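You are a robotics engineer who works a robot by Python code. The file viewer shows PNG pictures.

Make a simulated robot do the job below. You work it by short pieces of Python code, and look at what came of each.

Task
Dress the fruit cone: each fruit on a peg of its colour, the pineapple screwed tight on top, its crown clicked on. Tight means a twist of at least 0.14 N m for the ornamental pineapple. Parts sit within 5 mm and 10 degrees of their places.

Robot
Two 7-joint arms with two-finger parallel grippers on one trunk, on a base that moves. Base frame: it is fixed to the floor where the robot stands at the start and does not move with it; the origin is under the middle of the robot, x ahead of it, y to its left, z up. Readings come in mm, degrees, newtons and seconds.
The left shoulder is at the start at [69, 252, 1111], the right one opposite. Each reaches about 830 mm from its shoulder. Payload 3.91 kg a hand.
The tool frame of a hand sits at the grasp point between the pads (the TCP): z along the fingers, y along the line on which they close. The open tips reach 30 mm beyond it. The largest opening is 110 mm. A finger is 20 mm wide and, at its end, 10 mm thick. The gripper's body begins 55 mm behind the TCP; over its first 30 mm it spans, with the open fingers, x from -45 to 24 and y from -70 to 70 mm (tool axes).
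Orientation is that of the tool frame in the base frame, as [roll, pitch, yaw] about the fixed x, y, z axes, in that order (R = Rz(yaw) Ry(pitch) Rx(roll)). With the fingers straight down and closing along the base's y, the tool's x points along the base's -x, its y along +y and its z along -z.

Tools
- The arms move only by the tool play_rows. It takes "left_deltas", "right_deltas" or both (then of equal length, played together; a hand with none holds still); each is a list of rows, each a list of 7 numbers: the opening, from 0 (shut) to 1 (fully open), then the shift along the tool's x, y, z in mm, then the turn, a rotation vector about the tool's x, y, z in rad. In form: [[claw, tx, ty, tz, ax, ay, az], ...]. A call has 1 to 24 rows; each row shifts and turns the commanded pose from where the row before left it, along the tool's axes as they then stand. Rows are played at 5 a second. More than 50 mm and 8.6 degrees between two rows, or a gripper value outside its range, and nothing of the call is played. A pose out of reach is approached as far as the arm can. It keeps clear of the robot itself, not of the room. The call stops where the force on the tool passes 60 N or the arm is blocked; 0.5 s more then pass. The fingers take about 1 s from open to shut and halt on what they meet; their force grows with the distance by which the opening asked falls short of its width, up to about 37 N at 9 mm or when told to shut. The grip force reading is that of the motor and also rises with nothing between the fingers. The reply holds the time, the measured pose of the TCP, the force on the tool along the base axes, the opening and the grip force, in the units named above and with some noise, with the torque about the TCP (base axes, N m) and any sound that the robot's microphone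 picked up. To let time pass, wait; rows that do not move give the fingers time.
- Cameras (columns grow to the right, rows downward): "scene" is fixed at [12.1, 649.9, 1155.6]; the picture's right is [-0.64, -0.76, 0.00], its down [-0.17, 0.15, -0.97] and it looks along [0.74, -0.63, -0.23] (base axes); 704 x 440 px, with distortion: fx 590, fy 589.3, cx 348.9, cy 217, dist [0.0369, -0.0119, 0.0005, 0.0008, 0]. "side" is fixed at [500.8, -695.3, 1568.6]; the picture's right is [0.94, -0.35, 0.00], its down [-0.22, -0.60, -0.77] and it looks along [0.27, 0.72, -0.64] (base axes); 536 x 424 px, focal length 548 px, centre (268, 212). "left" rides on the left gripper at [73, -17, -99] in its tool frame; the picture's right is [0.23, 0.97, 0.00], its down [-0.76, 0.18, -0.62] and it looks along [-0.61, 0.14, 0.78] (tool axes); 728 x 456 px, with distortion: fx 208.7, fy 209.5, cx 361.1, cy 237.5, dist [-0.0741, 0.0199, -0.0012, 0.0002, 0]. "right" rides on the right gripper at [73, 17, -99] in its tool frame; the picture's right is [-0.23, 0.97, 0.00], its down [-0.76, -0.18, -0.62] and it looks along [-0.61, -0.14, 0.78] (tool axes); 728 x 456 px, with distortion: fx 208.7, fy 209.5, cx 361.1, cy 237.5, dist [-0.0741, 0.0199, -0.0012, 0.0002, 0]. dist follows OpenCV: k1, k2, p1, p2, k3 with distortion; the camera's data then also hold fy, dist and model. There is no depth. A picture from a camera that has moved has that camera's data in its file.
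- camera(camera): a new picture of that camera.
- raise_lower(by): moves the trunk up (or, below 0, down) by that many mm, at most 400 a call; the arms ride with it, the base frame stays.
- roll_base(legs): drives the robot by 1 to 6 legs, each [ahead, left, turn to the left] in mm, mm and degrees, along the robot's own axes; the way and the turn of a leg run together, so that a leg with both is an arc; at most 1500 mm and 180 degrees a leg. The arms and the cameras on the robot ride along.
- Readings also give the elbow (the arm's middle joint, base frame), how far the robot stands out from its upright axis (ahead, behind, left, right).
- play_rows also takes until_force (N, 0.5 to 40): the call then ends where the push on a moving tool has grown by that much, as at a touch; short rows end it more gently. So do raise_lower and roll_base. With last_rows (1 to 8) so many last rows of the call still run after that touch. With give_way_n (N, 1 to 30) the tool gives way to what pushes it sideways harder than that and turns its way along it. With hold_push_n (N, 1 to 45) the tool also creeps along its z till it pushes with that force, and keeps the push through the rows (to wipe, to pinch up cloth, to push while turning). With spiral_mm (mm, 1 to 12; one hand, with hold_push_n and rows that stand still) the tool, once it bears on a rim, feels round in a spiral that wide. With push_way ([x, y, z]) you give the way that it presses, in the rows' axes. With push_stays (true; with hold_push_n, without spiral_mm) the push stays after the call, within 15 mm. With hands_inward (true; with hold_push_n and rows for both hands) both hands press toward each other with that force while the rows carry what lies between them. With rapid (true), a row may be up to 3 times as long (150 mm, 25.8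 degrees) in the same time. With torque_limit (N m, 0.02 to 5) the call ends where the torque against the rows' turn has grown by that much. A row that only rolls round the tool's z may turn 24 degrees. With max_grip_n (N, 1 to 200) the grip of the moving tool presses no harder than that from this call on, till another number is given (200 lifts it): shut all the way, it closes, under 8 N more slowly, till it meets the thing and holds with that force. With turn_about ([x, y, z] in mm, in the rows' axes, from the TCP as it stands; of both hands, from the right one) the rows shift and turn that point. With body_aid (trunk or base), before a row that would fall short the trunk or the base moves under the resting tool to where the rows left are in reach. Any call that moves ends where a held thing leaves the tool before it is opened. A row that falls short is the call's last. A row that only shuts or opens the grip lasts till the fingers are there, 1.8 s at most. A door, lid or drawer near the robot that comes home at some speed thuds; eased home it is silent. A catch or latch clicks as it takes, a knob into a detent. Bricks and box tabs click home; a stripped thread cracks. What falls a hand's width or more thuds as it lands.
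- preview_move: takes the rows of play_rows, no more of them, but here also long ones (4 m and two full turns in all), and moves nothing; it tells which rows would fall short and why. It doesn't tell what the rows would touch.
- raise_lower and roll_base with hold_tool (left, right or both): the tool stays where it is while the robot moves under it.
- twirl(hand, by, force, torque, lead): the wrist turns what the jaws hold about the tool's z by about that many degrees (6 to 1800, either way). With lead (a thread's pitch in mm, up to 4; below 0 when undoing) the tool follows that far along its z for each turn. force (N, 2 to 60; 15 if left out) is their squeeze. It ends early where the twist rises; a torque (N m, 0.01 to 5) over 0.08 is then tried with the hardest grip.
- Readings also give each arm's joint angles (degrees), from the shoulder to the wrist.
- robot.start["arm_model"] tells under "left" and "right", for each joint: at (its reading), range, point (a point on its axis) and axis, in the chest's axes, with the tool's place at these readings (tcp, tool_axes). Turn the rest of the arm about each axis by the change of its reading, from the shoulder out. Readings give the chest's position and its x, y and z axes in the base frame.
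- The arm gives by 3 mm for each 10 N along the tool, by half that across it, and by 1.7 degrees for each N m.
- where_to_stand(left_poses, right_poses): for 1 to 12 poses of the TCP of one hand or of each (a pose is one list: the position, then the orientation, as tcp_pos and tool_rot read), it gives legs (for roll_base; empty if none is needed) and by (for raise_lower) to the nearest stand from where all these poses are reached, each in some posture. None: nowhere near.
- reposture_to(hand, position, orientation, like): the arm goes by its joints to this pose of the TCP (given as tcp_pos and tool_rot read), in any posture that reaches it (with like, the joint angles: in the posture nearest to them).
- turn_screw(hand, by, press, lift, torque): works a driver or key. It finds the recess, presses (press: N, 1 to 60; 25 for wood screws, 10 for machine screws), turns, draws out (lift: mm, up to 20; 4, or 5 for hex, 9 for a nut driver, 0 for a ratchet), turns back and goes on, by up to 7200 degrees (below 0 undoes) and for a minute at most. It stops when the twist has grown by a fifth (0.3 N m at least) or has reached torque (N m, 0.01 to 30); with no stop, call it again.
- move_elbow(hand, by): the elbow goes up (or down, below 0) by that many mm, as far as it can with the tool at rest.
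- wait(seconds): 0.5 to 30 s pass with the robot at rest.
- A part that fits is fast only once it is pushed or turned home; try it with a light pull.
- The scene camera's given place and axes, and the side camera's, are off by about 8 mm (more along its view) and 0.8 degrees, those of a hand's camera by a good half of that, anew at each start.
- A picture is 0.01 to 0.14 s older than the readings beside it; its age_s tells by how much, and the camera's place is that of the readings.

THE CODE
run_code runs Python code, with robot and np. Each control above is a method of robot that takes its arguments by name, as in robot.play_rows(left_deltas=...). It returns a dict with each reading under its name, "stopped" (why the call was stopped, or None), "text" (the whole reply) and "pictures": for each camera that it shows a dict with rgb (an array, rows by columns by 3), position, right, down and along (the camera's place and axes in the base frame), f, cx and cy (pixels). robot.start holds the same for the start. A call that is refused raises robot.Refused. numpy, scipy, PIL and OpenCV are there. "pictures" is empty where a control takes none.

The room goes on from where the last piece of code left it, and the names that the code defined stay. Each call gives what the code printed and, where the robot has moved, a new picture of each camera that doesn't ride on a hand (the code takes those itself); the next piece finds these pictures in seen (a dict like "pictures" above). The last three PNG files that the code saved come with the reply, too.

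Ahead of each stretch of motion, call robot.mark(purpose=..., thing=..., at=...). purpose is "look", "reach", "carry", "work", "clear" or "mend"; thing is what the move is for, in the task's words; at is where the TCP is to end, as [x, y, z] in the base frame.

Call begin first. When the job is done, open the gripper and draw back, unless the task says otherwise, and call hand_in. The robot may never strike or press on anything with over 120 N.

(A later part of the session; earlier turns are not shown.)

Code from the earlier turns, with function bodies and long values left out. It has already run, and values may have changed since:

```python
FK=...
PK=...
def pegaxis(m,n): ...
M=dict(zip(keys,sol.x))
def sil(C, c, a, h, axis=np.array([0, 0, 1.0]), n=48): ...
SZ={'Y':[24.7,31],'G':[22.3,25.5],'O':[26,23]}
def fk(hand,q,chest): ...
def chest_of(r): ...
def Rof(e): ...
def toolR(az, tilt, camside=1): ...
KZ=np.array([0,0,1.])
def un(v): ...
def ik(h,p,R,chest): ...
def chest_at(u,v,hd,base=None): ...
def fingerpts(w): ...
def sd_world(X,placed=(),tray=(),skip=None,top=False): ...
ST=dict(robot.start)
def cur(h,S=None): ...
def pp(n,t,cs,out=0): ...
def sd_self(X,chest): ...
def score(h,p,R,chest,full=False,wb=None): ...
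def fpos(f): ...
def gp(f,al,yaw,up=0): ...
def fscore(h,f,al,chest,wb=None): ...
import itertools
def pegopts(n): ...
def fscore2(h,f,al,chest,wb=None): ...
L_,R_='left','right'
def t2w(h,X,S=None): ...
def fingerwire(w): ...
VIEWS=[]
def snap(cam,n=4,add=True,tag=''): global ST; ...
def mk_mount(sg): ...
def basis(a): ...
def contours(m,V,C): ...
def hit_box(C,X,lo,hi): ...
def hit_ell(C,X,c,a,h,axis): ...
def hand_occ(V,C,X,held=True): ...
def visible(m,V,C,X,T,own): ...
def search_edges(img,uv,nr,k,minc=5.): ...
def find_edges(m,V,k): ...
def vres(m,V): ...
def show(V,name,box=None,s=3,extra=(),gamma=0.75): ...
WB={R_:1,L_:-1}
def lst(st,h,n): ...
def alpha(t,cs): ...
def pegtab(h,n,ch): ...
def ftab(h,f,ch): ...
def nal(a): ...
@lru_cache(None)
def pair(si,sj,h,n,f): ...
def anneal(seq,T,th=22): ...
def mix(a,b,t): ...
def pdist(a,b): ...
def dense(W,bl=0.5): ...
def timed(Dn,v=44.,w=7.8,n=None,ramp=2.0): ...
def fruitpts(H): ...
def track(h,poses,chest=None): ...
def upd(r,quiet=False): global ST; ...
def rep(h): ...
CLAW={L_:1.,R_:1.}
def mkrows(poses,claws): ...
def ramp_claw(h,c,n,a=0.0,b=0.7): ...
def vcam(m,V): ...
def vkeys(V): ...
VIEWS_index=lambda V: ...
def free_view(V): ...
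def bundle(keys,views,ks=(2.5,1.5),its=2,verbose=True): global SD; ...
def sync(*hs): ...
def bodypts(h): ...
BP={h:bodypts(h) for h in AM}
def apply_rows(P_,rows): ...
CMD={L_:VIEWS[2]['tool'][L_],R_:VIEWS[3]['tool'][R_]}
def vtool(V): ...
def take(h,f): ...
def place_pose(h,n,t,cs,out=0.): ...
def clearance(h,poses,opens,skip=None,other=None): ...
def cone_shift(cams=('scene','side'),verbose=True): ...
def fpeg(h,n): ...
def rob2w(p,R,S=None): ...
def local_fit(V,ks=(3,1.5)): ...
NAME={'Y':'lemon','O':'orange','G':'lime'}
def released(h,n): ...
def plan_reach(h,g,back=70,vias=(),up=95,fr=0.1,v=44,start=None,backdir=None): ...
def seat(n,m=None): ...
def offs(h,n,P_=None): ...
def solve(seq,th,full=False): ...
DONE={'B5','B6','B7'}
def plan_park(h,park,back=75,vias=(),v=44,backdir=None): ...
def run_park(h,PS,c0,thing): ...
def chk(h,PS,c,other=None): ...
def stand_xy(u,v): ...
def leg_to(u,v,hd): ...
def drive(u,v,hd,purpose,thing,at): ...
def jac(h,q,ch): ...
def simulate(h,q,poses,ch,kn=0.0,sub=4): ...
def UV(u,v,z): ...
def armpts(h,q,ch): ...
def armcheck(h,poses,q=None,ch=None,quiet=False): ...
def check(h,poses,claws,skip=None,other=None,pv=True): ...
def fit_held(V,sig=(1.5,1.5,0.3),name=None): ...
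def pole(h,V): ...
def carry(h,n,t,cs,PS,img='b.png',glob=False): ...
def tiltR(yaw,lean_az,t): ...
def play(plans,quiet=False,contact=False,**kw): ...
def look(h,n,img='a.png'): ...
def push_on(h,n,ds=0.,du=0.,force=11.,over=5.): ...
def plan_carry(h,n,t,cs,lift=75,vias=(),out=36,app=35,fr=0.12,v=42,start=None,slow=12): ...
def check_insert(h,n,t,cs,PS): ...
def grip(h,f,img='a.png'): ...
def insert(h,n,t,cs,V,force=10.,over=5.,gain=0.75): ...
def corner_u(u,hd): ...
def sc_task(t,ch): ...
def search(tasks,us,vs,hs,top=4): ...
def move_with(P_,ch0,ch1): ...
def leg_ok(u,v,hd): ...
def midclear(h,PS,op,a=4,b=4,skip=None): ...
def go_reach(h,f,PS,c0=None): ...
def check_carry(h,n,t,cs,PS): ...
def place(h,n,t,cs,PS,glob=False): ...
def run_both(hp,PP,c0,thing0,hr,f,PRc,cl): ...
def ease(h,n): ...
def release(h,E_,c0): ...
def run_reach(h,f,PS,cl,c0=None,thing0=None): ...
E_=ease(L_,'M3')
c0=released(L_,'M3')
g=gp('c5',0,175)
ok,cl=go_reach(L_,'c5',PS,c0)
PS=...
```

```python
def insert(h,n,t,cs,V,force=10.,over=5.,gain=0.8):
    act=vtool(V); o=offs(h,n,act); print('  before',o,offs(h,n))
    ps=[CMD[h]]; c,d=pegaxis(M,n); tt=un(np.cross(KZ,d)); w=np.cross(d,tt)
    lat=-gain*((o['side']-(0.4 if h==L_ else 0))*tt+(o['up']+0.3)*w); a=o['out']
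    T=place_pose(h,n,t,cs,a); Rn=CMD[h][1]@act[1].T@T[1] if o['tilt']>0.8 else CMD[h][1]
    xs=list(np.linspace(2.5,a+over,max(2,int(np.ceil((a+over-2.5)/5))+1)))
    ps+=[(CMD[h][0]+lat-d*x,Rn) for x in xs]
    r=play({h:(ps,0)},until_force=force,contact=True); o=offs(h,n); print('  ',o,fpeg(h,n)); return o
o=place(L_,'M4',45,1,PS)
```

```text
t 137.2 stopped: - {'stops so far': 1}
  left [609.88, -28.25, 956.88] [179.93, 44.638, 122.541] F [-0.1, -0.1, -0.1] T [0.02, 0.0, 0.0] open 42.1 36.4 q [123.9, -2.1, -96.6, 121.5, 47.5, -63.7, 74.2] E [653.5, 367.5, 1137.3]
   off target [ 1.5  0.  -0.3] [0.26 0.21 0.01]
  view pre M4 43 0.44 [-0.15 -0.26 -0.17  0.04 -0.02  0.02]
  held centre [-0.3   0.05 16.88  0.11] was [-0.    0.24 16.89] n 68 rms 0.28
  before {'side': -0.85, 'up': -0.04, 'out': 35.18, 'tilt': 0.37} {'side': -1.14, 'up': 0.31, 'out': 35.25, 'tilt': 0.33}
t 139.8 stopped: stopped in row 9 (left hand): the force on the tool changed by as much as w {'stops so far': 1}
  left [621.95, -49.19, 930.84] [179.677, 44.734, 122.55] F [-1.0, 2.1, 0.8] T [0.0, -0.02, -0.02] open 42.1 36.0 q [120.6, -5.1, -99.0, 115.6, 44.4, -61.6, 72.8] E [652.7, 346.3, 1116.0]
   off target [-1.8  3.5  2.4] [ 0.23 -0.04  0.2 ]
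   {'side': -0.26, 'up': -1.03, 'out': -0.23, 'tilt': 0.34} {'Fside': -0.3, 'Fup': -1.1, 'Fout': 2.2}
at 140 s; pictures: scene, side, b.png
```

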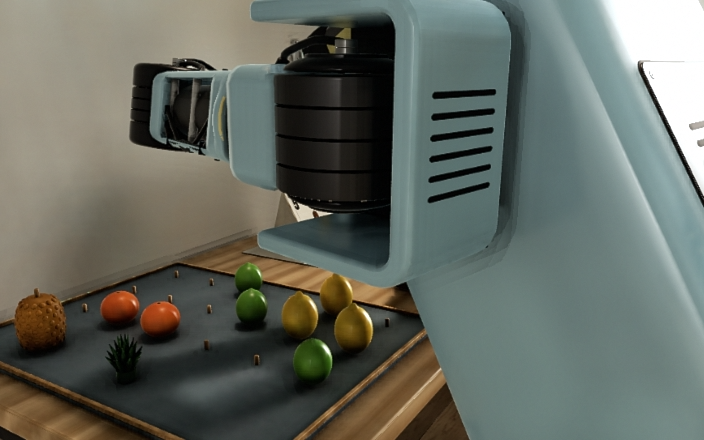

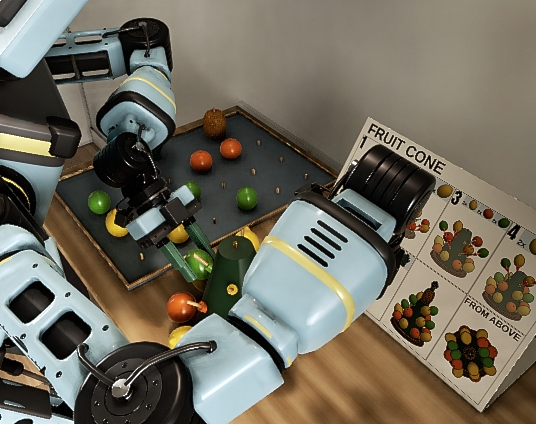

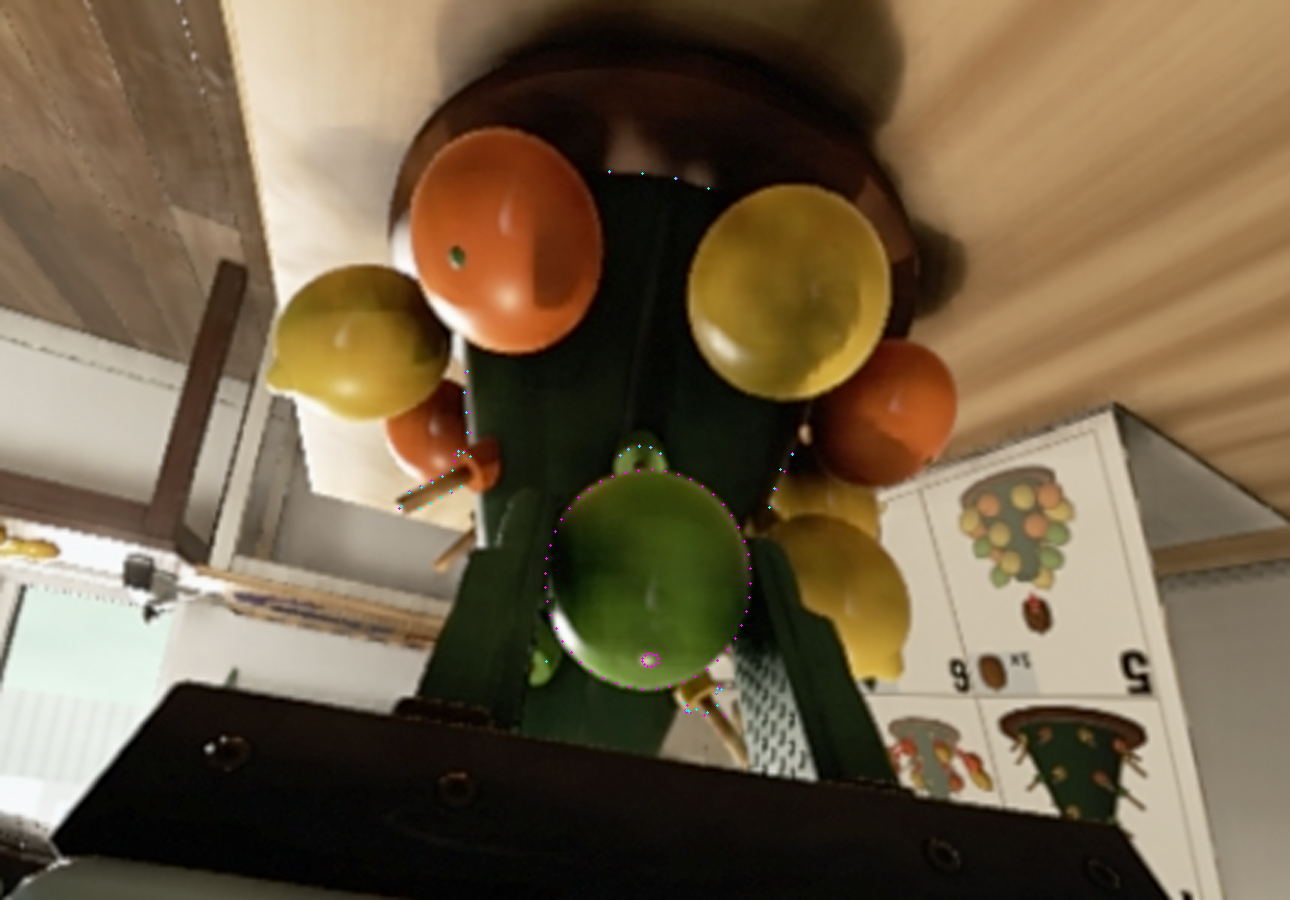

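```python
_contours0=contours; _visible0=visible; M['sag']=0.3
def seatpos(m,n):
    c,d=pegaxis(m,n); w=np.cross(d,un(np.cross(KZ,d))); return seat(n,m)-w*m['sag'],d
def contours(m,V,C):
    X,T,own=_contours0(m,V,C); Xs=[X];Ts=[T];os_=list(own)
    for n in PK:
        if n in V['placed']:
            c,d=seatpos(m,n); k=PK[n]; x,uz=sil(C,c,m['a'+k],m['h'+k],d,n=24); Xs.append(x); Ts.append(np.roll(x,-1,0)-np.roll(x,1,0)); os_+=['@'+n]*24
    return np.vstack(Xs),np.vstack(Ts),np.array(os_)
def visible(m,V,C,X,T,own):
    s=np.array([o[0]=='@' for o in own]); ok=np.zeros(len(X),bool); ok[~s]=_visible0(m,V,C,X[~s],T[~s],own[~s])
    for n in PK:
        i=own=='@'+n
        if i.any():
            W={**V,'placed':V['placed']-{n}}; c,d=seatpos(m,n)
            ok[i]=_visible0(m,W,C,X[i],T[i],np.array([n+'f']*i.sum()))&(np.abs((X[i]-c)@d)/m['h'+PK[n]]<0.8)
    return ok
Vs=[W for W in VIEWS if W['placed']][-8:]; bundle(['sag'],Vs,ks=(2,1.5))
E_=ease(L_,'M4'); c0=released(L_,'M4'); DONE.add('M4')
parkL=(UV(870,310,1030),toolR(170,5,1))
def plan_park(h,park,back=75,vias=(),v=44,backdir=None,start=None):
    P_=start or CMD[h]; W=[P_,(P_[0]+(-P_[1][:,2] if backdir is None else backdir)*back,P_[1])]+list(vias)+[park]
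    return timed(dense(W,[(0.4,0.5)]+[0.5]*len(vias)),v=v)
PL=plan_park(L_,parkL,back=70,start=E_,vias=[(UV(680,30,1030),tiltR(145,130,22))])
g=gp('a3',15,195); PR=plan_reach(R_,g,back=0,vias=[(UV(770,-330,1050),tiltR(160,240,6))],up=125,v=36)
okl=chk(L_,PL,c0,other=PR); okr,cl=go_reach(R_,'a3',PR)
def both_gap(PL,PR):
    ch=chest_of(ST); QL=simulate(L_,ST['left_joint angles'],PL,ch); QR=simulate(R_,ST['right_joint angles'],PR,ch); o=[]
    for i in range(max(len(PL),len(PR))):
        S=[]
        for h,Q,P_ in((L_,QL,PL),(R_,QR,PR)):
            j=min(i,len(P_)-1); X,r=armpts(h,Q[j],ch); B=np.vstack([BP[h][::9],fingerpts(66)[::20]])@P_[j][1].T+P_[j][0]; S.append((np.vstack([X,B]),np.r_[r,np.zeros(len(B))]))
        o.append(int((np.linalg.norm(S[0][0][:,None]-S[1][0][None],axis=-1)-S[0][1][:,None]-S[1][1][None]).min()))
    print('gap between arms',o); return min(o)
both_gap(PL,PR)
```

```text
sag=0.45(0.09)
   right at a2 224 0.37 [-0.62 -0.25  0.48  0.03  0.11  0.04]
   right pre B1 137 0.35 [ 0.15  0.46 -0.31 -0.    0.02  0.03]
   left at b5 98 0.2 [-0.06  0.49  0.24 -0.03 -0.03  0.04]
   left pre B4 139 0.41 [-0.45 -0.21  0.32 -0.02 -0.06 -0.05]
   left at b3 123 0.24 [-0.37  0.13 -0.62  0.03 -0.02 -0.1 ]
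   left pre M3 227 0.39 [-0.28  0.15 -1.45 -0.03 -0.04 -0.05]
   left at c5 62 0.28 [-0.63  0.52  0.17 -0.04 -0.06 -0.01]
   left pre M4 128 0.37 [-0.26 -0.28 -0.05  0.04 -0.02  0.02]
left 17 rows; finger: M4=4@1 M3=16@0 cone=18@0 | body: M4=43@0 T3=44@0 M3=66@0 | other (12, 181)
  arm: M4=124@0/19 T3=135@0/19 B5=151@0/19 other=190 | least margin j4 8@7 | max step 8 | end q [135  66 -92 101  97 -97  20] E [ 449.  684. 1155.]
  preview: every row is in reach
right 19 rows; finger: a3=8@18 table=12@19 b2=61@19 | body: a3=42@19 a1=48@19 b2=52@19 | other (12, 60)
  arm: cone=14@19/9 T2=50@19/12 T1=51@19/9 other=13 | least margin j6 13@0 | max step 5 | end q [ 117   11 -102   93 -107   74 -104] E [ 700. -130. 1096.]
  preview: every row is in reach
  mid: [(38.1, 'a3', 15), (60.6, 'T1', 5), (62.8, 'T1', 6)]
gap between arms [162, 160, 156, 170, 197, 226, 215, 203, 193, 188, 190, 199, 193, 194, 204, 221, 247, 261, 262, 263]
at 140 s; pictures: scene, side
```

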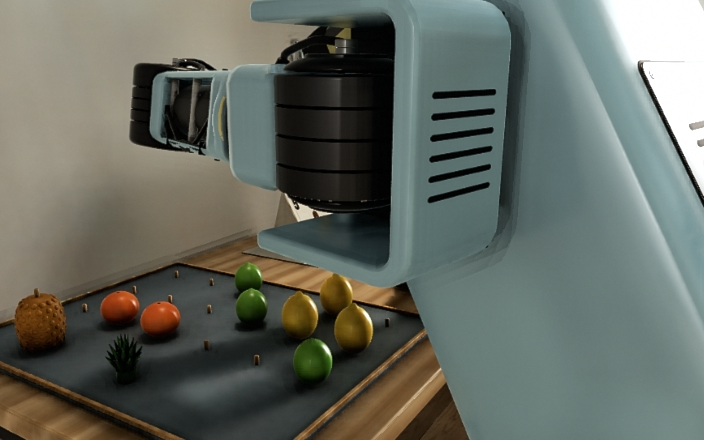

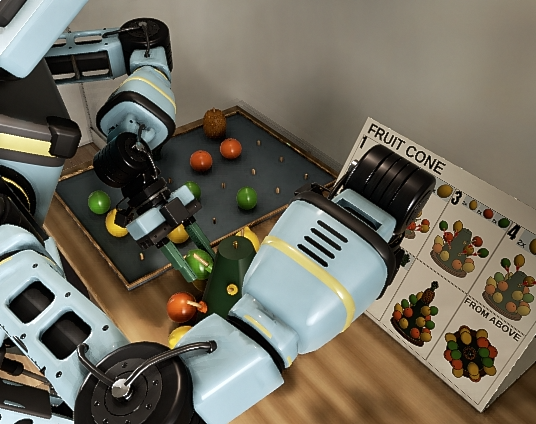

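```python
def raised(h,dz):
    q=np.array(ST[h+'_joint angles'],float); ch=chest_of(ST); r=ik(h,*cur(h),ch); z0=fk(h,q,ch)[2][3][2]
    i=np.argmin(np.abs(r['E'][:,2]-z0-dz)+0.3*np.abs(r['q']-q).sum(1)); return r['q'][i]
for dz in(40,70):
    q=raised(R_,dz); print(q.round(),fk(R_,q,chest_of(ST))[2][3].round()); Q=armcheck(R_,PR,q)
    for f,al,yaw in(('c3',23,222),('b1',20,205),('b2',20,215)):
        P2=plan_reach(R_,gp(f,al,yaw),back=0,vias=[(UV(770,-330,1050),tiltR(160,240,6))],up=125,v=36); print(f,end=''); armcheck(R_,P2,q)
PL=plan_park(L_,parkL,back=55,start=E_,vias=[(UV(720,-70,1030),tiltR(145,110,18))]); okl=chk(L_,PL,c0,other=PR); midclear(L_,PL,55,3,0)
```

```text
[ 155.   75. -115.   97.  -68.   96. -108.] [ 491. -428. 1169.]
  arm: cone=67@18/12 T2=90@19/13 M3=94@19/14 other=20 | least margin j1 15@0 | max step 5 | end q [ 130    7 -117   93  -96   60 -101] E [ 696. -107. 1161.]
c3  arm: cone=71@22/9 b2=110@23/19 T2=112@23/9 other=-63 | least margin j2 8@23 | max step 5 | end q [ 126  -15 -115   77  -99   53 -117] E [ 668.   16. 1138.]
b1  arm: cone=95@21/4 b0=106@21/19 b1=114@21/19 other=-106 | least margin j4 14@15 | max step 7 | end q [ 138   -7 -118  121 -110   62  -66] E [ 673.  -30. 1204.]
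b2  arm: cone=78@21/4 b1=102@21/19 a1=110@21/19 other=-95 | least margin j1 15@0 | max step 6 | end q [ 132   -1 -117  107 -107   57  -94] E [ 688.  -62. 1174.]
[ 169.   73. -131.   97.  -64.   92. -110.] [ 487. -425. 1191.]
  arm: cone=80@19/12 T2=109@19/14 M3=113@19/14 other=20 | least margin j1 1@0 | max step 5 | end q [ 137    3 -126   93  -88   51 -101] E [ 687.  -85. 1197.]
c3  arm: cone=88@23/9 b2=110@23/19 b1=121@23/19 other=-63 | least margin j1 1@0 | max step 5 | end q [ 132  -18 -122   77  -91   46 -117] E [ 658.   30. 1166.]
b1  arm: b0=106@21/19 b1=114@21/19 cone=121@21/4 other=-108 | least margin j1 1@0 | max step 7 | end q [ 148  -12 -123  121 -107   50  -61] E [ 644.   -1. 1251.]
b2  arm: cone=101@21/4 b1=102@21/19 a1=110@21/19 other=-95 | least margin j1 1@0 | max step 6 | end q [ 140   -6 -124  107 -103   47  -91] E [ 671.  -37. 1216.]
left 17 rows; finger: M4=4@0.5 M3=16@0 cone=18@0 | body: M4=43@0 T3=44@0 M3=66@0 | other (8, 147)
  arm: M4=124@0/19 T3=135@0/19 B5=151@0/19 other=190 | least margin j2 18@0 | max step 12 | end q [135  66 -92 101  97 -97  20] E [ 449.  684. 1155.]
  preview: every row is in reach
Traceback (most recent call last):
  File "code85", line 9, in <module>
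    PL=plan_park(L_,parkL,back=55,start=E_,vias=[(UV(720,-70,1030),tiltR(145,110,18))]); okl=chk(L_,PL,c0,other=PR); midclear(L_,PL,55,3,0)
                                                                                                                     ~~~~~~~~^^^^^^^^^^^^^^
  File "code75", line 5, in midclear
    w=min((worst(sd_world(X@R.T+p,WORLD['placed'],WORLD['tray'],top=WORLD.get('top',False))) for p,R in(PS[i],mix(PS[i],PS[i+1],0.5))),key=lambda x:x[1]); o.append((w[1],w[0],i))
                                                                                                                        ~~^^^^^
IndexError: list index out of range
at 140 s; pictures: scene, side
```

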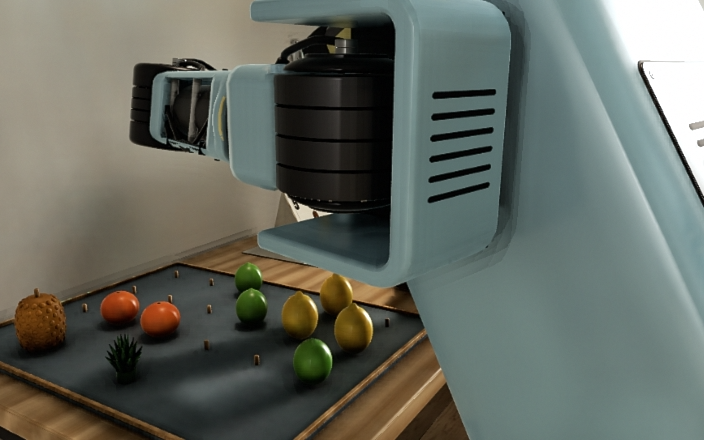

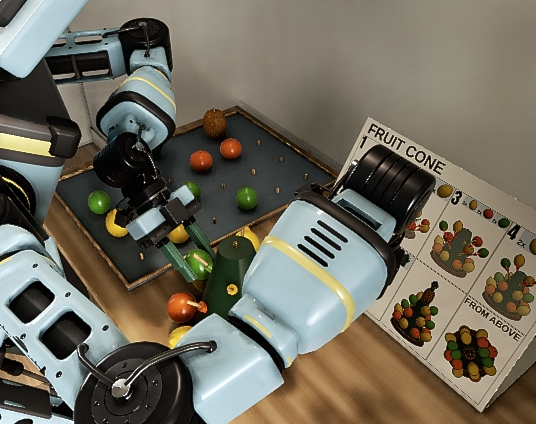

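```python
midclear(L_,PL,55,3,1)
robot.mark(purpose='clear',thing='lime',at=[float(v) for v in PL[-1][0]]); release(L_,E_,c0)
robot.mark(purpose='reach',thing='lime',at=[float(v) for v in g[0]])
r=robot.move_elbow(hand='right',by=22); upd({k:v for k,v in r.items() if 'joints allow' not in k}); sync(L_,R_); rep(R_)
PR=plan_reach(R_,g,back=0,vias=[(UV(770,-330,1050),tiltR(160,240,6))],up=125,v=36); okr,cl=go_reach(R_,'a3',PR)
Q=simulate(R_,ST['right_joint angles'],PR,chest_of(ST)); X,rad=armpts(R_,Q[-1],chest_of(ST))
if okr and both_gap(PL,PR)>80 and (sd_world(X)['cone']-rad).min()>28:
    r=play({L_:([CMD[L_]]+PL[1:],c0),R_:(PR,cl)})
    if not r['stopped']:
        grip(R_,'a3')
        PS=plan_carry(R_,'M1',30,-1,lift=110,vias=[(UV(790,-280,1030),tiltR(160,260,6)),(UV(715,-440,1030),tiltR(132,310,22))],app=25); check_carry(R_,'M1',30,-1,PS)
```

```text
mid: [(27.5, 'M4', 3), (56.8, 'M4', 4), (94.2, 'M4', 5)]
t 140.4 stopped: - {'stops so far': 1}
t 141.5 stopped: None {'stops so far': 1}
  right [769.71, -284.76, 1040.78] [173.003, -9.885, 135.754] F [-0.2, 0.6, 0.4] T [0.01, 0.04, -0.05] open 57.5 0.2 q [147.6, 75.9, -104.7, 96.8, -69.8, 98.6, -106.9] E [495.9, -430.1, 1156.4]
right 19 rows; finger: a3=8@18 table=12@19 b2=61@19 | body: a3=42@19 a1=48@19 b2=52@19 | other (12, 60)
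  arm: cone=51@19/11 T2=76@19/13 M3=83@19/14 other=20 | least margin j6 16@0 | max step 5 | end q [ 125    9 -112   93 -100   65 -102] E [ 699. -118. 1138.]
  preview: every row is in reach
  mid: [(38.1, 'a3', 15), (60.6, 'T1', 5), (62.8, 'T1', 6)]
gap between arms [164, 162, 159, 185, 197, 170, 153, 146, 148, 157, 167, 166, 172, 182, 196, 217, 246, 261, 262, 263]
t 145.7 stopped: - {'stops so far': 1}
  left [737.07, 554.29, 1029.26] [-179.937, 5.129, 170.084] F [0.8, -0.7, 0.4] T [0.04, -0.01, -0.01] open 54.0 0.0 q [134.8, 66.6, -91.5, 101.7, 97.1, -96.5, 20.4] E [446.4, 685.3, 1157.1]
   off target [-2.4  0.9 -0.7] [-0.08 -0.12  0.08]
  right [790.11, 183.68, 847.98] [179.911, 14.631, -165.01] F [-0.2, -0.7, 0.2] T [0.02, -0.03, 0.03] open 60.5 0.1 q [126.7, 8.2, -113.0, 93.0, -98.6, 64.0, -101.6] E [698.5, -110.0, 1142.9]
   off target [-1.5  2.9  1.1] [-0.01  0.38  0.01]
  view at a3 82 0.31 [ 0.34  0.15 -0.37 -0.01  0.05 -0.02]
  fruit in tool [-0.44 -3.72 17.65]
t 146.6 stopped: - {'stops so far': 1}
  right [791.56, 180.33, 848.44] [179.853, 15.091, -164.843] F [-1.4, 0.8, -0.1] T [0.08, 0.05, -0.02] open 43.3 37.0 q [126.7, 8.8, -113.1, 93.5, -99.0, 63.8, -101.7] E [697.0, -117.6, 1145.0]
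   off target [-0.4  1.2  0.7] [ 0.16 -0.13  0.19]
  held centre [ 0.47 -0.43 17.67 -0.38] was [ 0.08  0.02 17.62] n 60 rms 0.36
right 19 rows; finger: table=13@0 M1=27@19 B1=37@19 | body: a1=49@0 b2=53@0 b1=64@0 | held: table=1@0 B1=34@19 cone=35@19 | other (3, 243)
  mid: [(33.0, 'M1', 15), (49.3, 'T1', 14), (51.9, 'T1', 13)]
  insert: finger: cone=17@3 B1=18@3 M1=19@3 | body: T1=39@3 cone=43@3 T0=62@3 | held: cone=4@3 B1=17@3 B2=29@3 | other (3, 630)
  arm: cone=57@0/11 T2=80@0/13 M3=86@0/14 other=261 | least margin j6 18@14 | max step 6 | end q [ 136   76 -112  106  -57   84  -92] E [ 501. -429. 1132.]
  preview: every row is in reach
at 147 s; pictures: scene, side, a.png
```

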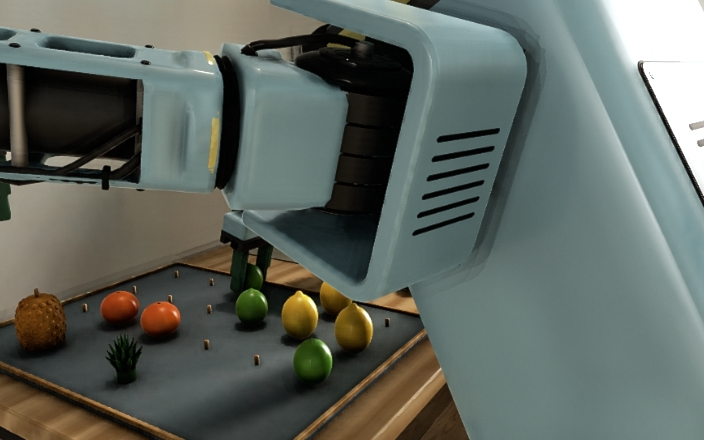

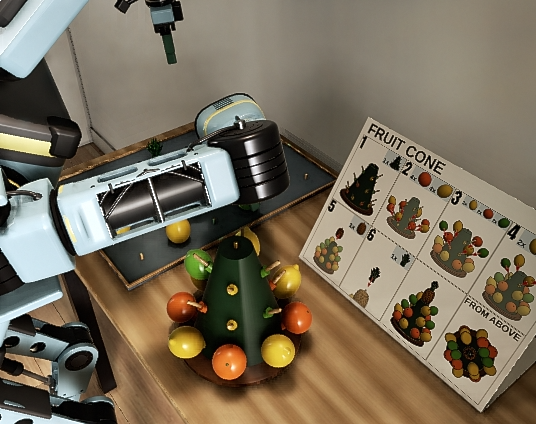

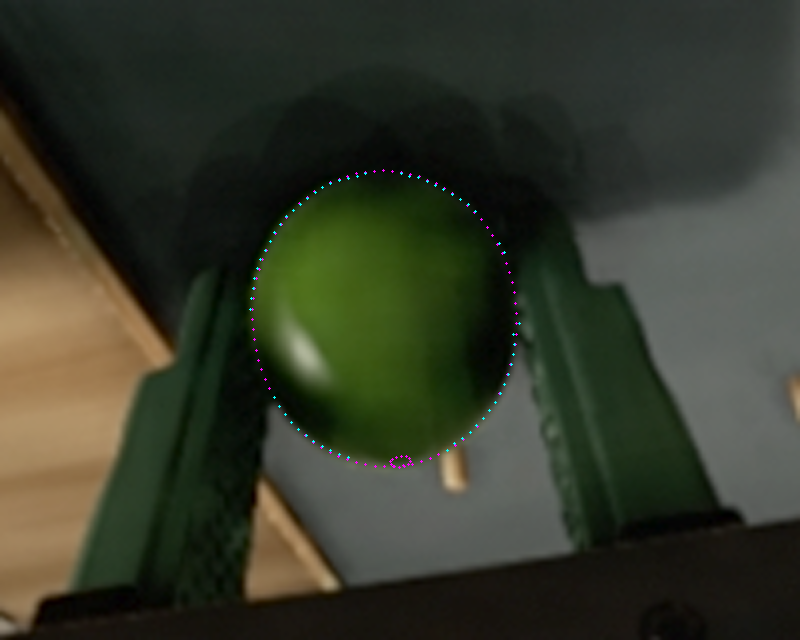

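```python
o=place(R_,'M1',30,-1,PS)
def plan_reach(h,g,back=70,vias=(),up=95,fr=0.1,v=44,start=None,backdir=None,slow=22):
    P_=start or CMD[h]; W=[P_]; bl=[]
    if back: W.append((P_[0]+(-P_[1][:,2] if backdir is None else backdir)*back,P_[1])); bl.append((0.45,0.5))
    for x in vias: W.append(x); bl.append(0.5)
    z=g[1][:,2]; W+=[(g[0]-z*up,mix(g,W[-1],fr)[1]),(g[0]-z*slow,g[1])]; bl.append((0.5,0.62))
    return timed(dense(W,bl),v=v)+[(g[0]-z*slow*0.45,g[1]),g]
def go_reach(h,f,PS,c0=None):
    n=len(PS)-1; op=(2*SZ[FK[f]][0]+18)/110 if f in FK else 0.7
    c=CLAW[h] if c0 is None else c0; cl=c+(op-c)*np.clip((np.arange(1,n+1)/n-0.3)/0.3,0,1)
    o0=ST[h+'_opening']; ST[h+'_opening']=c*110; ok=check(h,PS,cl); ST[h+'_opening']=o0
    return (midclear(h,PS,op*110,4,6)>15)&ok,cl
```

```text
t 150.9 stopped: - {'stops so far': 1}
  right [733.24, -225.48, 959.9] [179.58, -30.169, 122.756] F [0.3, 0.2, -0.9] T [0.03, -0.02, 0.01] open 43.3 37.0 q [135.4, 76.0, -107.3, 100.4, -56.3, 89.8, -94.3] E [500.1, -427.8, 1133.5]
   off target [-0.3 -1.5 -0.4] [ 0.09 -0.27  0.13]
  view pre M1 206 0.39 [ 0.49 -0.11 -0.72  0.02  0.04  0.06]
  held centre [ 0.24 -0.34 17.67 -0.32] was [ 0.28 -0.2  17.65] n 67 rms 0.52
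  before {'side': -0.32, 'up': -0.63, 'out': 36.85, 'tilt': 0.2} {'side': -1.07, 'up': -1.16, 'out': 36.49, 'tilt': 0.12}
t 153.4 stopped: stopped in row 9 (right hand): the force on the tool changed by as much as  {'stops so far': 1}
  right [721.18, -201.33, 935.26] [179.474, -30.24, 122.666] F [1.8, 0.3, 1.2] T [0.02, -0.06, -0.04] open 43.3 36.7 q [132.7, 76.3, -108.9, 105.6, -57.9, 83.8, -92.0] E [499.3, -433.1, 1131.5]
   off target [ 3.6 -1.7  4.6] [ 0.18 -0.26 -0.04]
   {'side': 1.85, 'up': 0.39, 'out': 0.08, 'tilt': 0.27} {'Fside': 1.7, 'Fup': 0.3, 'Fout': 1.4}
at 153 s; pictures: scene, side, b.png
```

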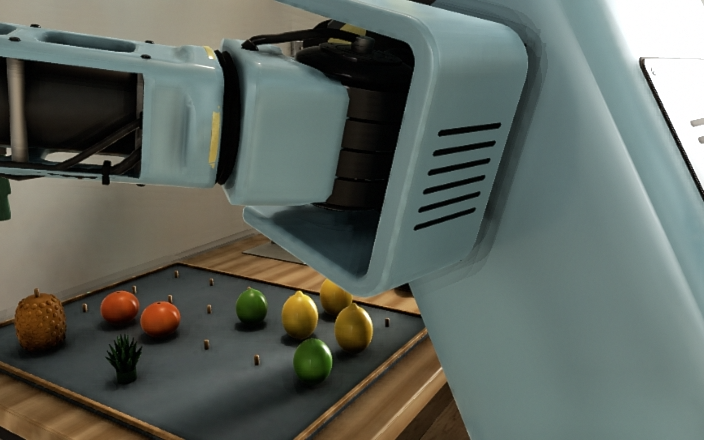

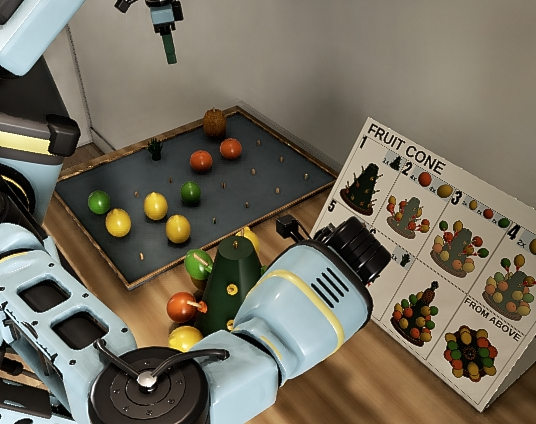

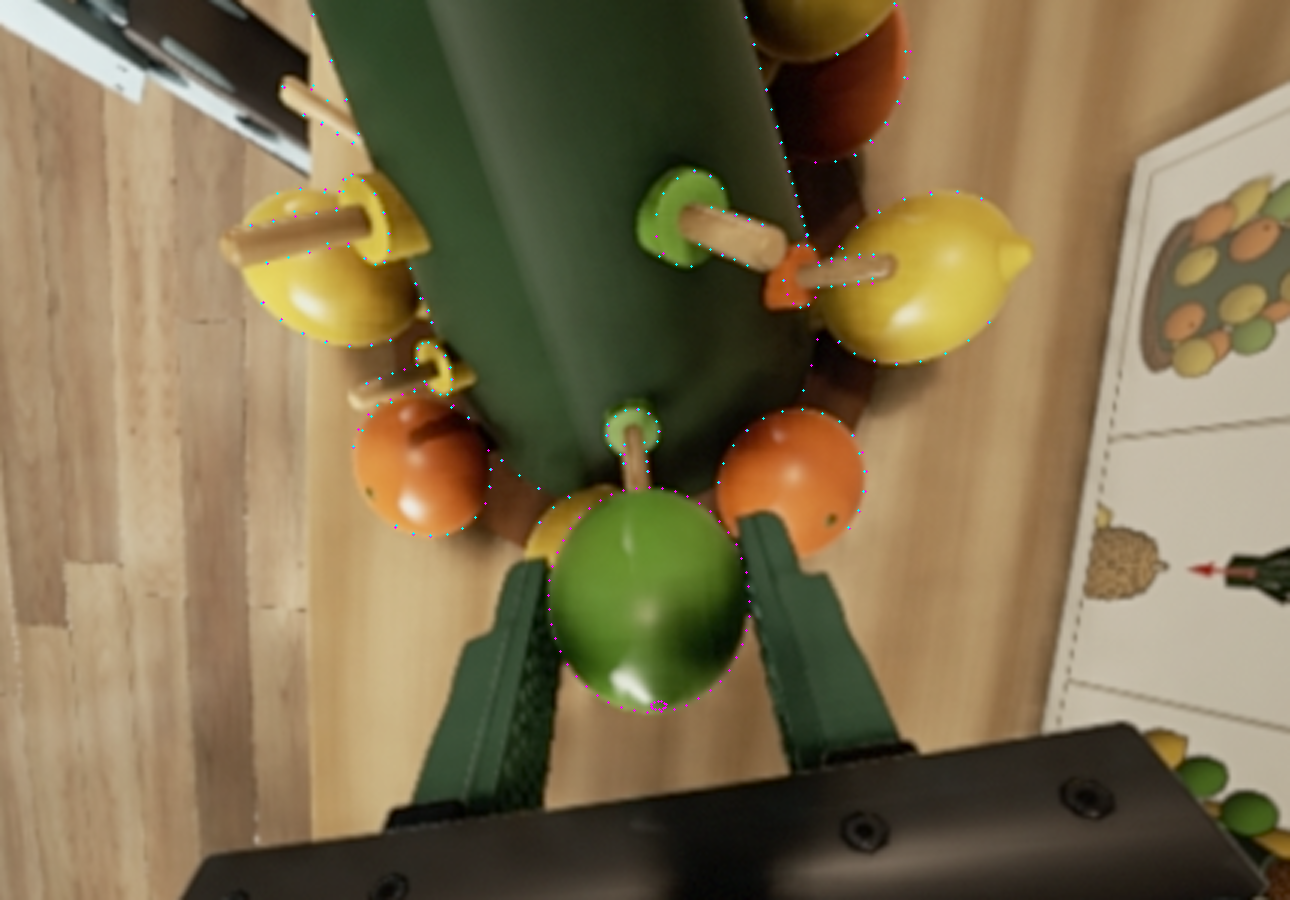

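```python
E_=ease(R_,'M1'); c0=released(R_,'M1'); DONE.add('M1')
g=gp('c3',21,220)
PS=plan_reach(R_,g,back=65,backdir=pegaxis(M,'M1')[1],vias=[(UV(745,-390,1040),tiltR(140,300,14)),(UV(785,-150,1030),tiltR(190,230,12))],up=120,start=E_)
ok,cl=go_reach(R_,'c3',PS,c0)
Q=simulate(R_,ST['right_joint angles'],PS,chest_of(ST))
P2=timed(dense([g,(g[0]+KZ*110,g[1]),(UV(790,-150,1010),tiltR(200,215,3)),pp('M2',24,-1,70),pp('M2',24,-1,0)])); armcheck(R_,P2,Q[-1]);
```

```text
right 23 rows; finger: M1=4@0.5 c3=9@22 table=9@23 | body: T1=39@0 cone=43@0 M1=44@0 | other (19, 115)
  arm: cone=62@20/9 T2=96@23/9 T3=103@23/6 other=139 | least margin j2 9@23 | max step 7 | end q [ 121  -14 -110   75 -101   59 -119] E [ 669.   14. 1120.]
  preview: every row is in reach
  mid: [(40.4, 'T1', 5), (40.5, 'M1', 4), (45.0, 'T1', 6)]
  arm: cone=48@17/15 T1=82@17/16 T2=96@0/9 other=130 | least margin j2 9@0 | max step 6 | end q [ 131   49 -109   97  -65   96 -132] E [ 620. -336. 1157.]
at 153 s; pictures: scene, side
```

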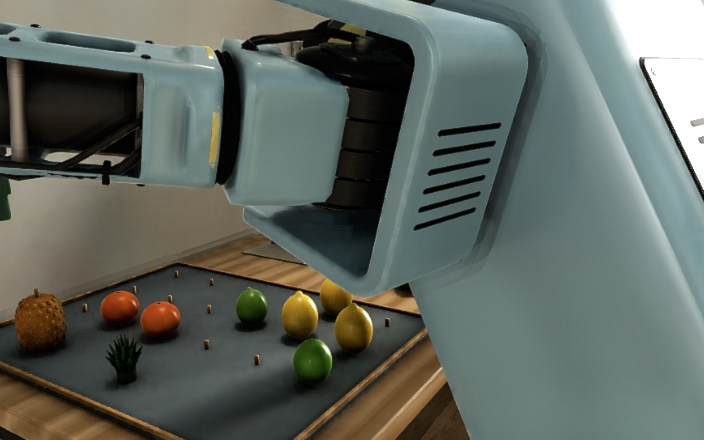

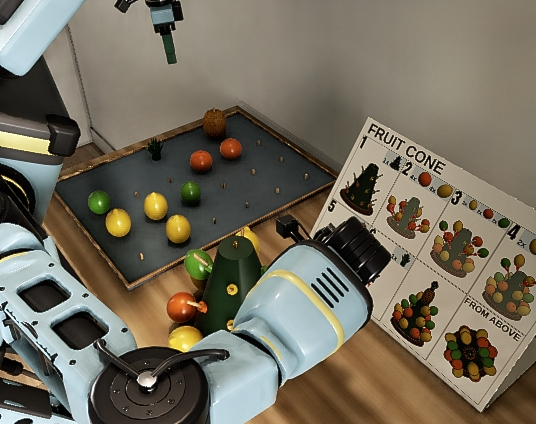

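```python
run_reach(R_,'c3',PS,cl,c0,'lime'); grip(R_,'c3')
PS=plan_carry(R_,'M2',24,-1,lift=110,vias=[(UV(790,-150,1010),tiltR(200,215,3))],app=25); check_carry(R_,'M2',24,-1,PS)
```

```text
t 154.0 stopped: - {'stops so far': 1}
t 159.0 stopped: - {'stops so far': 1}
  right [737.28, 350.26, 843.82] [179.895, 21.191, -140.045] F [0.7, 0.4, -0.3] T [-0.02, -0.04, 0.0] open 70.1 0.2 q [121.3, -14.0, -109.8, 75.7, -101.9, 59.2, -118.5] E [672.6, 12.4, 1119.5]
   off target [-1.2  0.2 -0.2] [ 0.2  -0.08 -0.01]
  view at c3 61 0.32 [-0.24 -0.06 -0.68  0.04  0.02 -0.06]
  fruit in tool [-1.32 -0.88 16.55]
t 160.1 stopped: - {'stops so far': 1}
  right [737.68, 348.78, 843.05] [179.744, 21.23, -140.062] F [-0.2, 0.7, -0.6] T [-0.02, -0.01, -0.02] open 48.8 36.7 q [121.3, -13.9, -109.8, 75.8, -101.9, 59.2, -118.5] E [671.9, 14.5, 1119.4]
   off target [-0.  -1.4 -0.8] [ 0.29 -0.01  0.03]
  held centre [-1.13 -0.58 16.33 -0.08] was [-1.4  -0.17 16.32] n 59 rms 0.34
right 18 rows; finger: table=9@0 M2=27@18 B3=36@18 | body: crown=46@0 b2=46@0 b1=50@0 | held: table=2@0 B3=32@18 c4=32@0 | other (3, 103)
  mid: [(34.2, 'M2', 14), (51.8, 'M3', 13), (53.6, 'M3', 12)]
  insert: finger: cone=15@3 M3=17@3 B3=17@3 | body: T1=27@3 cone=33@3 T2=50@3 | held: cone=3@3 B3=14@3 B2=26@3 | other (0, 532)
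  arm: cone=48@21/15 T1=82@21/16 T2=92@0/9 other=131 | least margin j2 9@0 | max step 6 | end q [ 131   50 -108   98  -65   96 -132] E [ 620. -339. 1154.]
  preview: every row is in reach
at 160 s; pictures: scene, side, a.png
```

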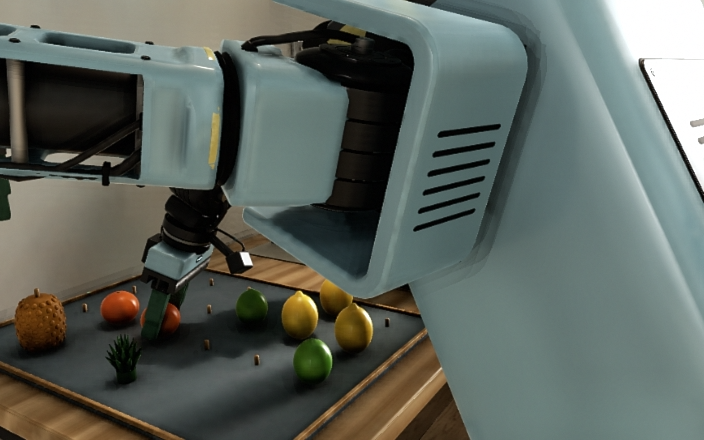

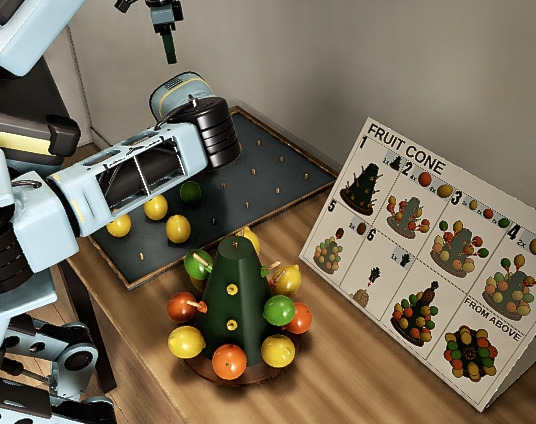

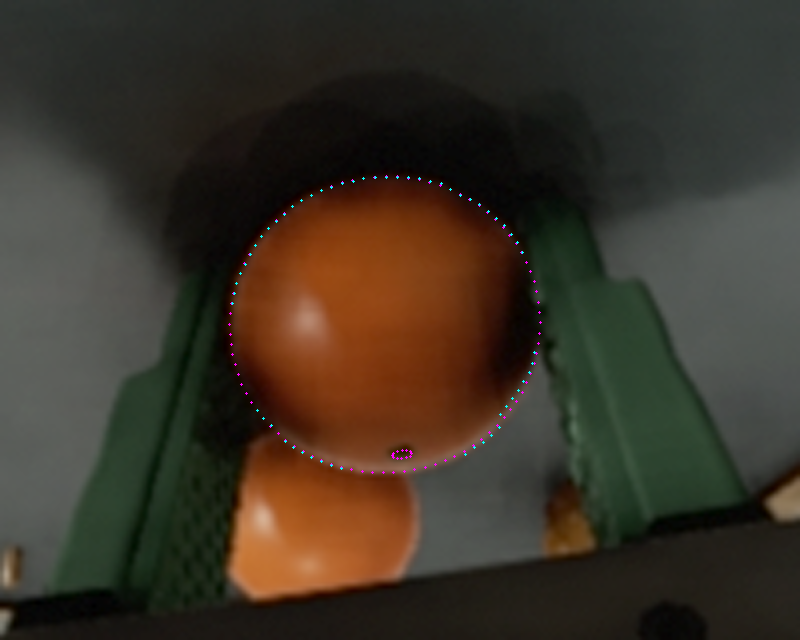

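```python
o=place(R_,'M2',24,-1,PS)
def search(tasks,us,vs,hs,top=4):
    out=[];thr=-5
    for u,v,hd in itertools.product(us,vs,hs):
        if corner_u(u,hd)>400 or not leg_ok(u,v,hd): continue
        ch=chest_at(u,v,hd); ss=[]
        for t in tasks:
            if t[1]=='top': s=max(min(score(t[0],np.array([M['cx'],M['cy'],z]),toolR(y,0,1),ch,wb=WB[t[0]]) for z in(1050,1150)) for y in(150,200))
            else: s=sc_task(t,ch)
            ss.append(s)
            if s<thr: break
        else:
            out.append((min(ss),u,v,hd,np.round(ss))); out.sort(key=lambda o:-o[0]); out=out[:top]
            if len(out)==top: thr=out[-1][0]
    print(tasks)
    for o in out: print('  ',round(o[0]),o[1:])
us=[100,130,160,190]; vs=[-130,-100,-70,-40,0]; hs=[-8,-2,4,10]
search([(L_,'M5'),(R_,'a1',20),(L_,'c0',0),(R_,'T0'),(L_,'T3'),(L_,'b0',0),(L_,'T2'),(R_,'T1')],us,vs,hs)
search([(L_,'M5'),(L_,'pine',0),(L_,'top'),(R_,'a1',20),(R_,'T0'),(L_,'T3'),(L_,'b1',0),(L_,'b2',0),(L_,'T2'),(R_,'T1')],us,vs,hs)
search([(L_,'pine',0),(L_,'top'),(L_,'crown',0)],[180,220,260],[-200,-150,-100],[-8,-2,4,10])
```

```text
t 164.2 stopped: - {'stops so far': 1}
  right [783.63, -123.02, 958.57] [179.986, -24.144, -177.497] F [-0.6, 0.3, -0.4] T [-0.01, 0.01, -0.03] open 48.8 37.0 q [132.5, 46.4, -107.4, 90.1, -63.6, 100.1, -135.3] E [628.1, -321.7, 1166.6]
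   off target [ 2.5 -0.9 -0.5] [-0.11  0.22  0.11]
  view pre M2 167 0.51 [ 0.48 -0.58 -0.5   0.01  0.11  0.  ]
  held centre [-0.56 -0.44 16.36 -0.55] was [-1.26 -0.37 16.33] n 62 rms 0.36
  before {'side': -0.15, 'up': -0.94, 'out': 36.93, 'tilt': 0.24} {'side': -1.1, 'up': -1.51, 'out': 37.13, 'tilt': 0.27}
t 166.8 stopped: stopped in row 9 (right hand): the force on the tool changed by as much as  {'stops so far': 1}
  right [756.53, -123.36, 934.31] [-179.975, -23.865, -177.497] F [0.7, 0.3, 0.8] T [-0.01, -0.05, -0.01] open 48.8 36.7 q [130.6, 49.9, -107.7, 97.7, -65.7, 96.5, -131.8] E [622.0, -336.4, 1152.9]
   off target [3.8 0.6 4.8] [-0.11 -0.1   0.1 ]
   {'side': -0.28, 'up': 0.24, 'out': 0.85, 'tilt': 0.19} {'Fside': 0.3, 'Fup': 0.1, 'Fout': 1.1}
[('left', 'M5'), ('right', 'a1', 20), ('left', 'c0', 0), ('right', 'T0'), ('left', 'T3'), ('left', 'b0', 0), ('left', 'T2'), ('right', 'T1')]
   16 (130, -130, 10, array([18., 16., 16., 16., 28., 18., 22., 24.]))
   13 (130, -100, 10, array([13., 19., 16., 17., 28., 20., 14., 23.]))
   12 (130, -70, 4, array([14., 19., 12., 24., 30., 16., 18., 17.]))
   11 (130, -130, 4, array([24., 12., 11., 21., 28., 12., 33., 21.]))
[('left', 'M5'), ('left', 'pine', 0), ('left', 'top'), ('right', 'a1', 20), ('right', 'T0'), ('left', 'T3'), ('left', 'b1', 0), ('left', 'b2', 0), ('left', 'T2'), ('right', 'T1')]
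   15 (190, -70, -2, array([15., 24., 15., 15., 18., 16., 15., 33., 38., 24.]))
   12 (190, -40, -8, array([17., 33., 17., 15., 26., 21., 12., 29., 39., 16.]))
   11 (190, -100, -2, array([19., 22., 18., 11., 16., 11., 14., 31., 38., 24.]))
   11 (190, -100, 4, array([14., 11., 12., 17., 11., 11., 19., 36., 36., 25.]))
[('left', 'pine', 0), ('left', 'top'), ('left', 'crown', 0)]
   18 (220, -150, 4, array([21., 18., 33.]))
   17 (180, -100, -2, array([17., 17., 32.]))
   17 (220, -100, -2, array([33., 17., 29.]))
   14 (220, -200, 4, array([14., 18., 31.]))
at 167 s; pictures: scene, side, b.png
```

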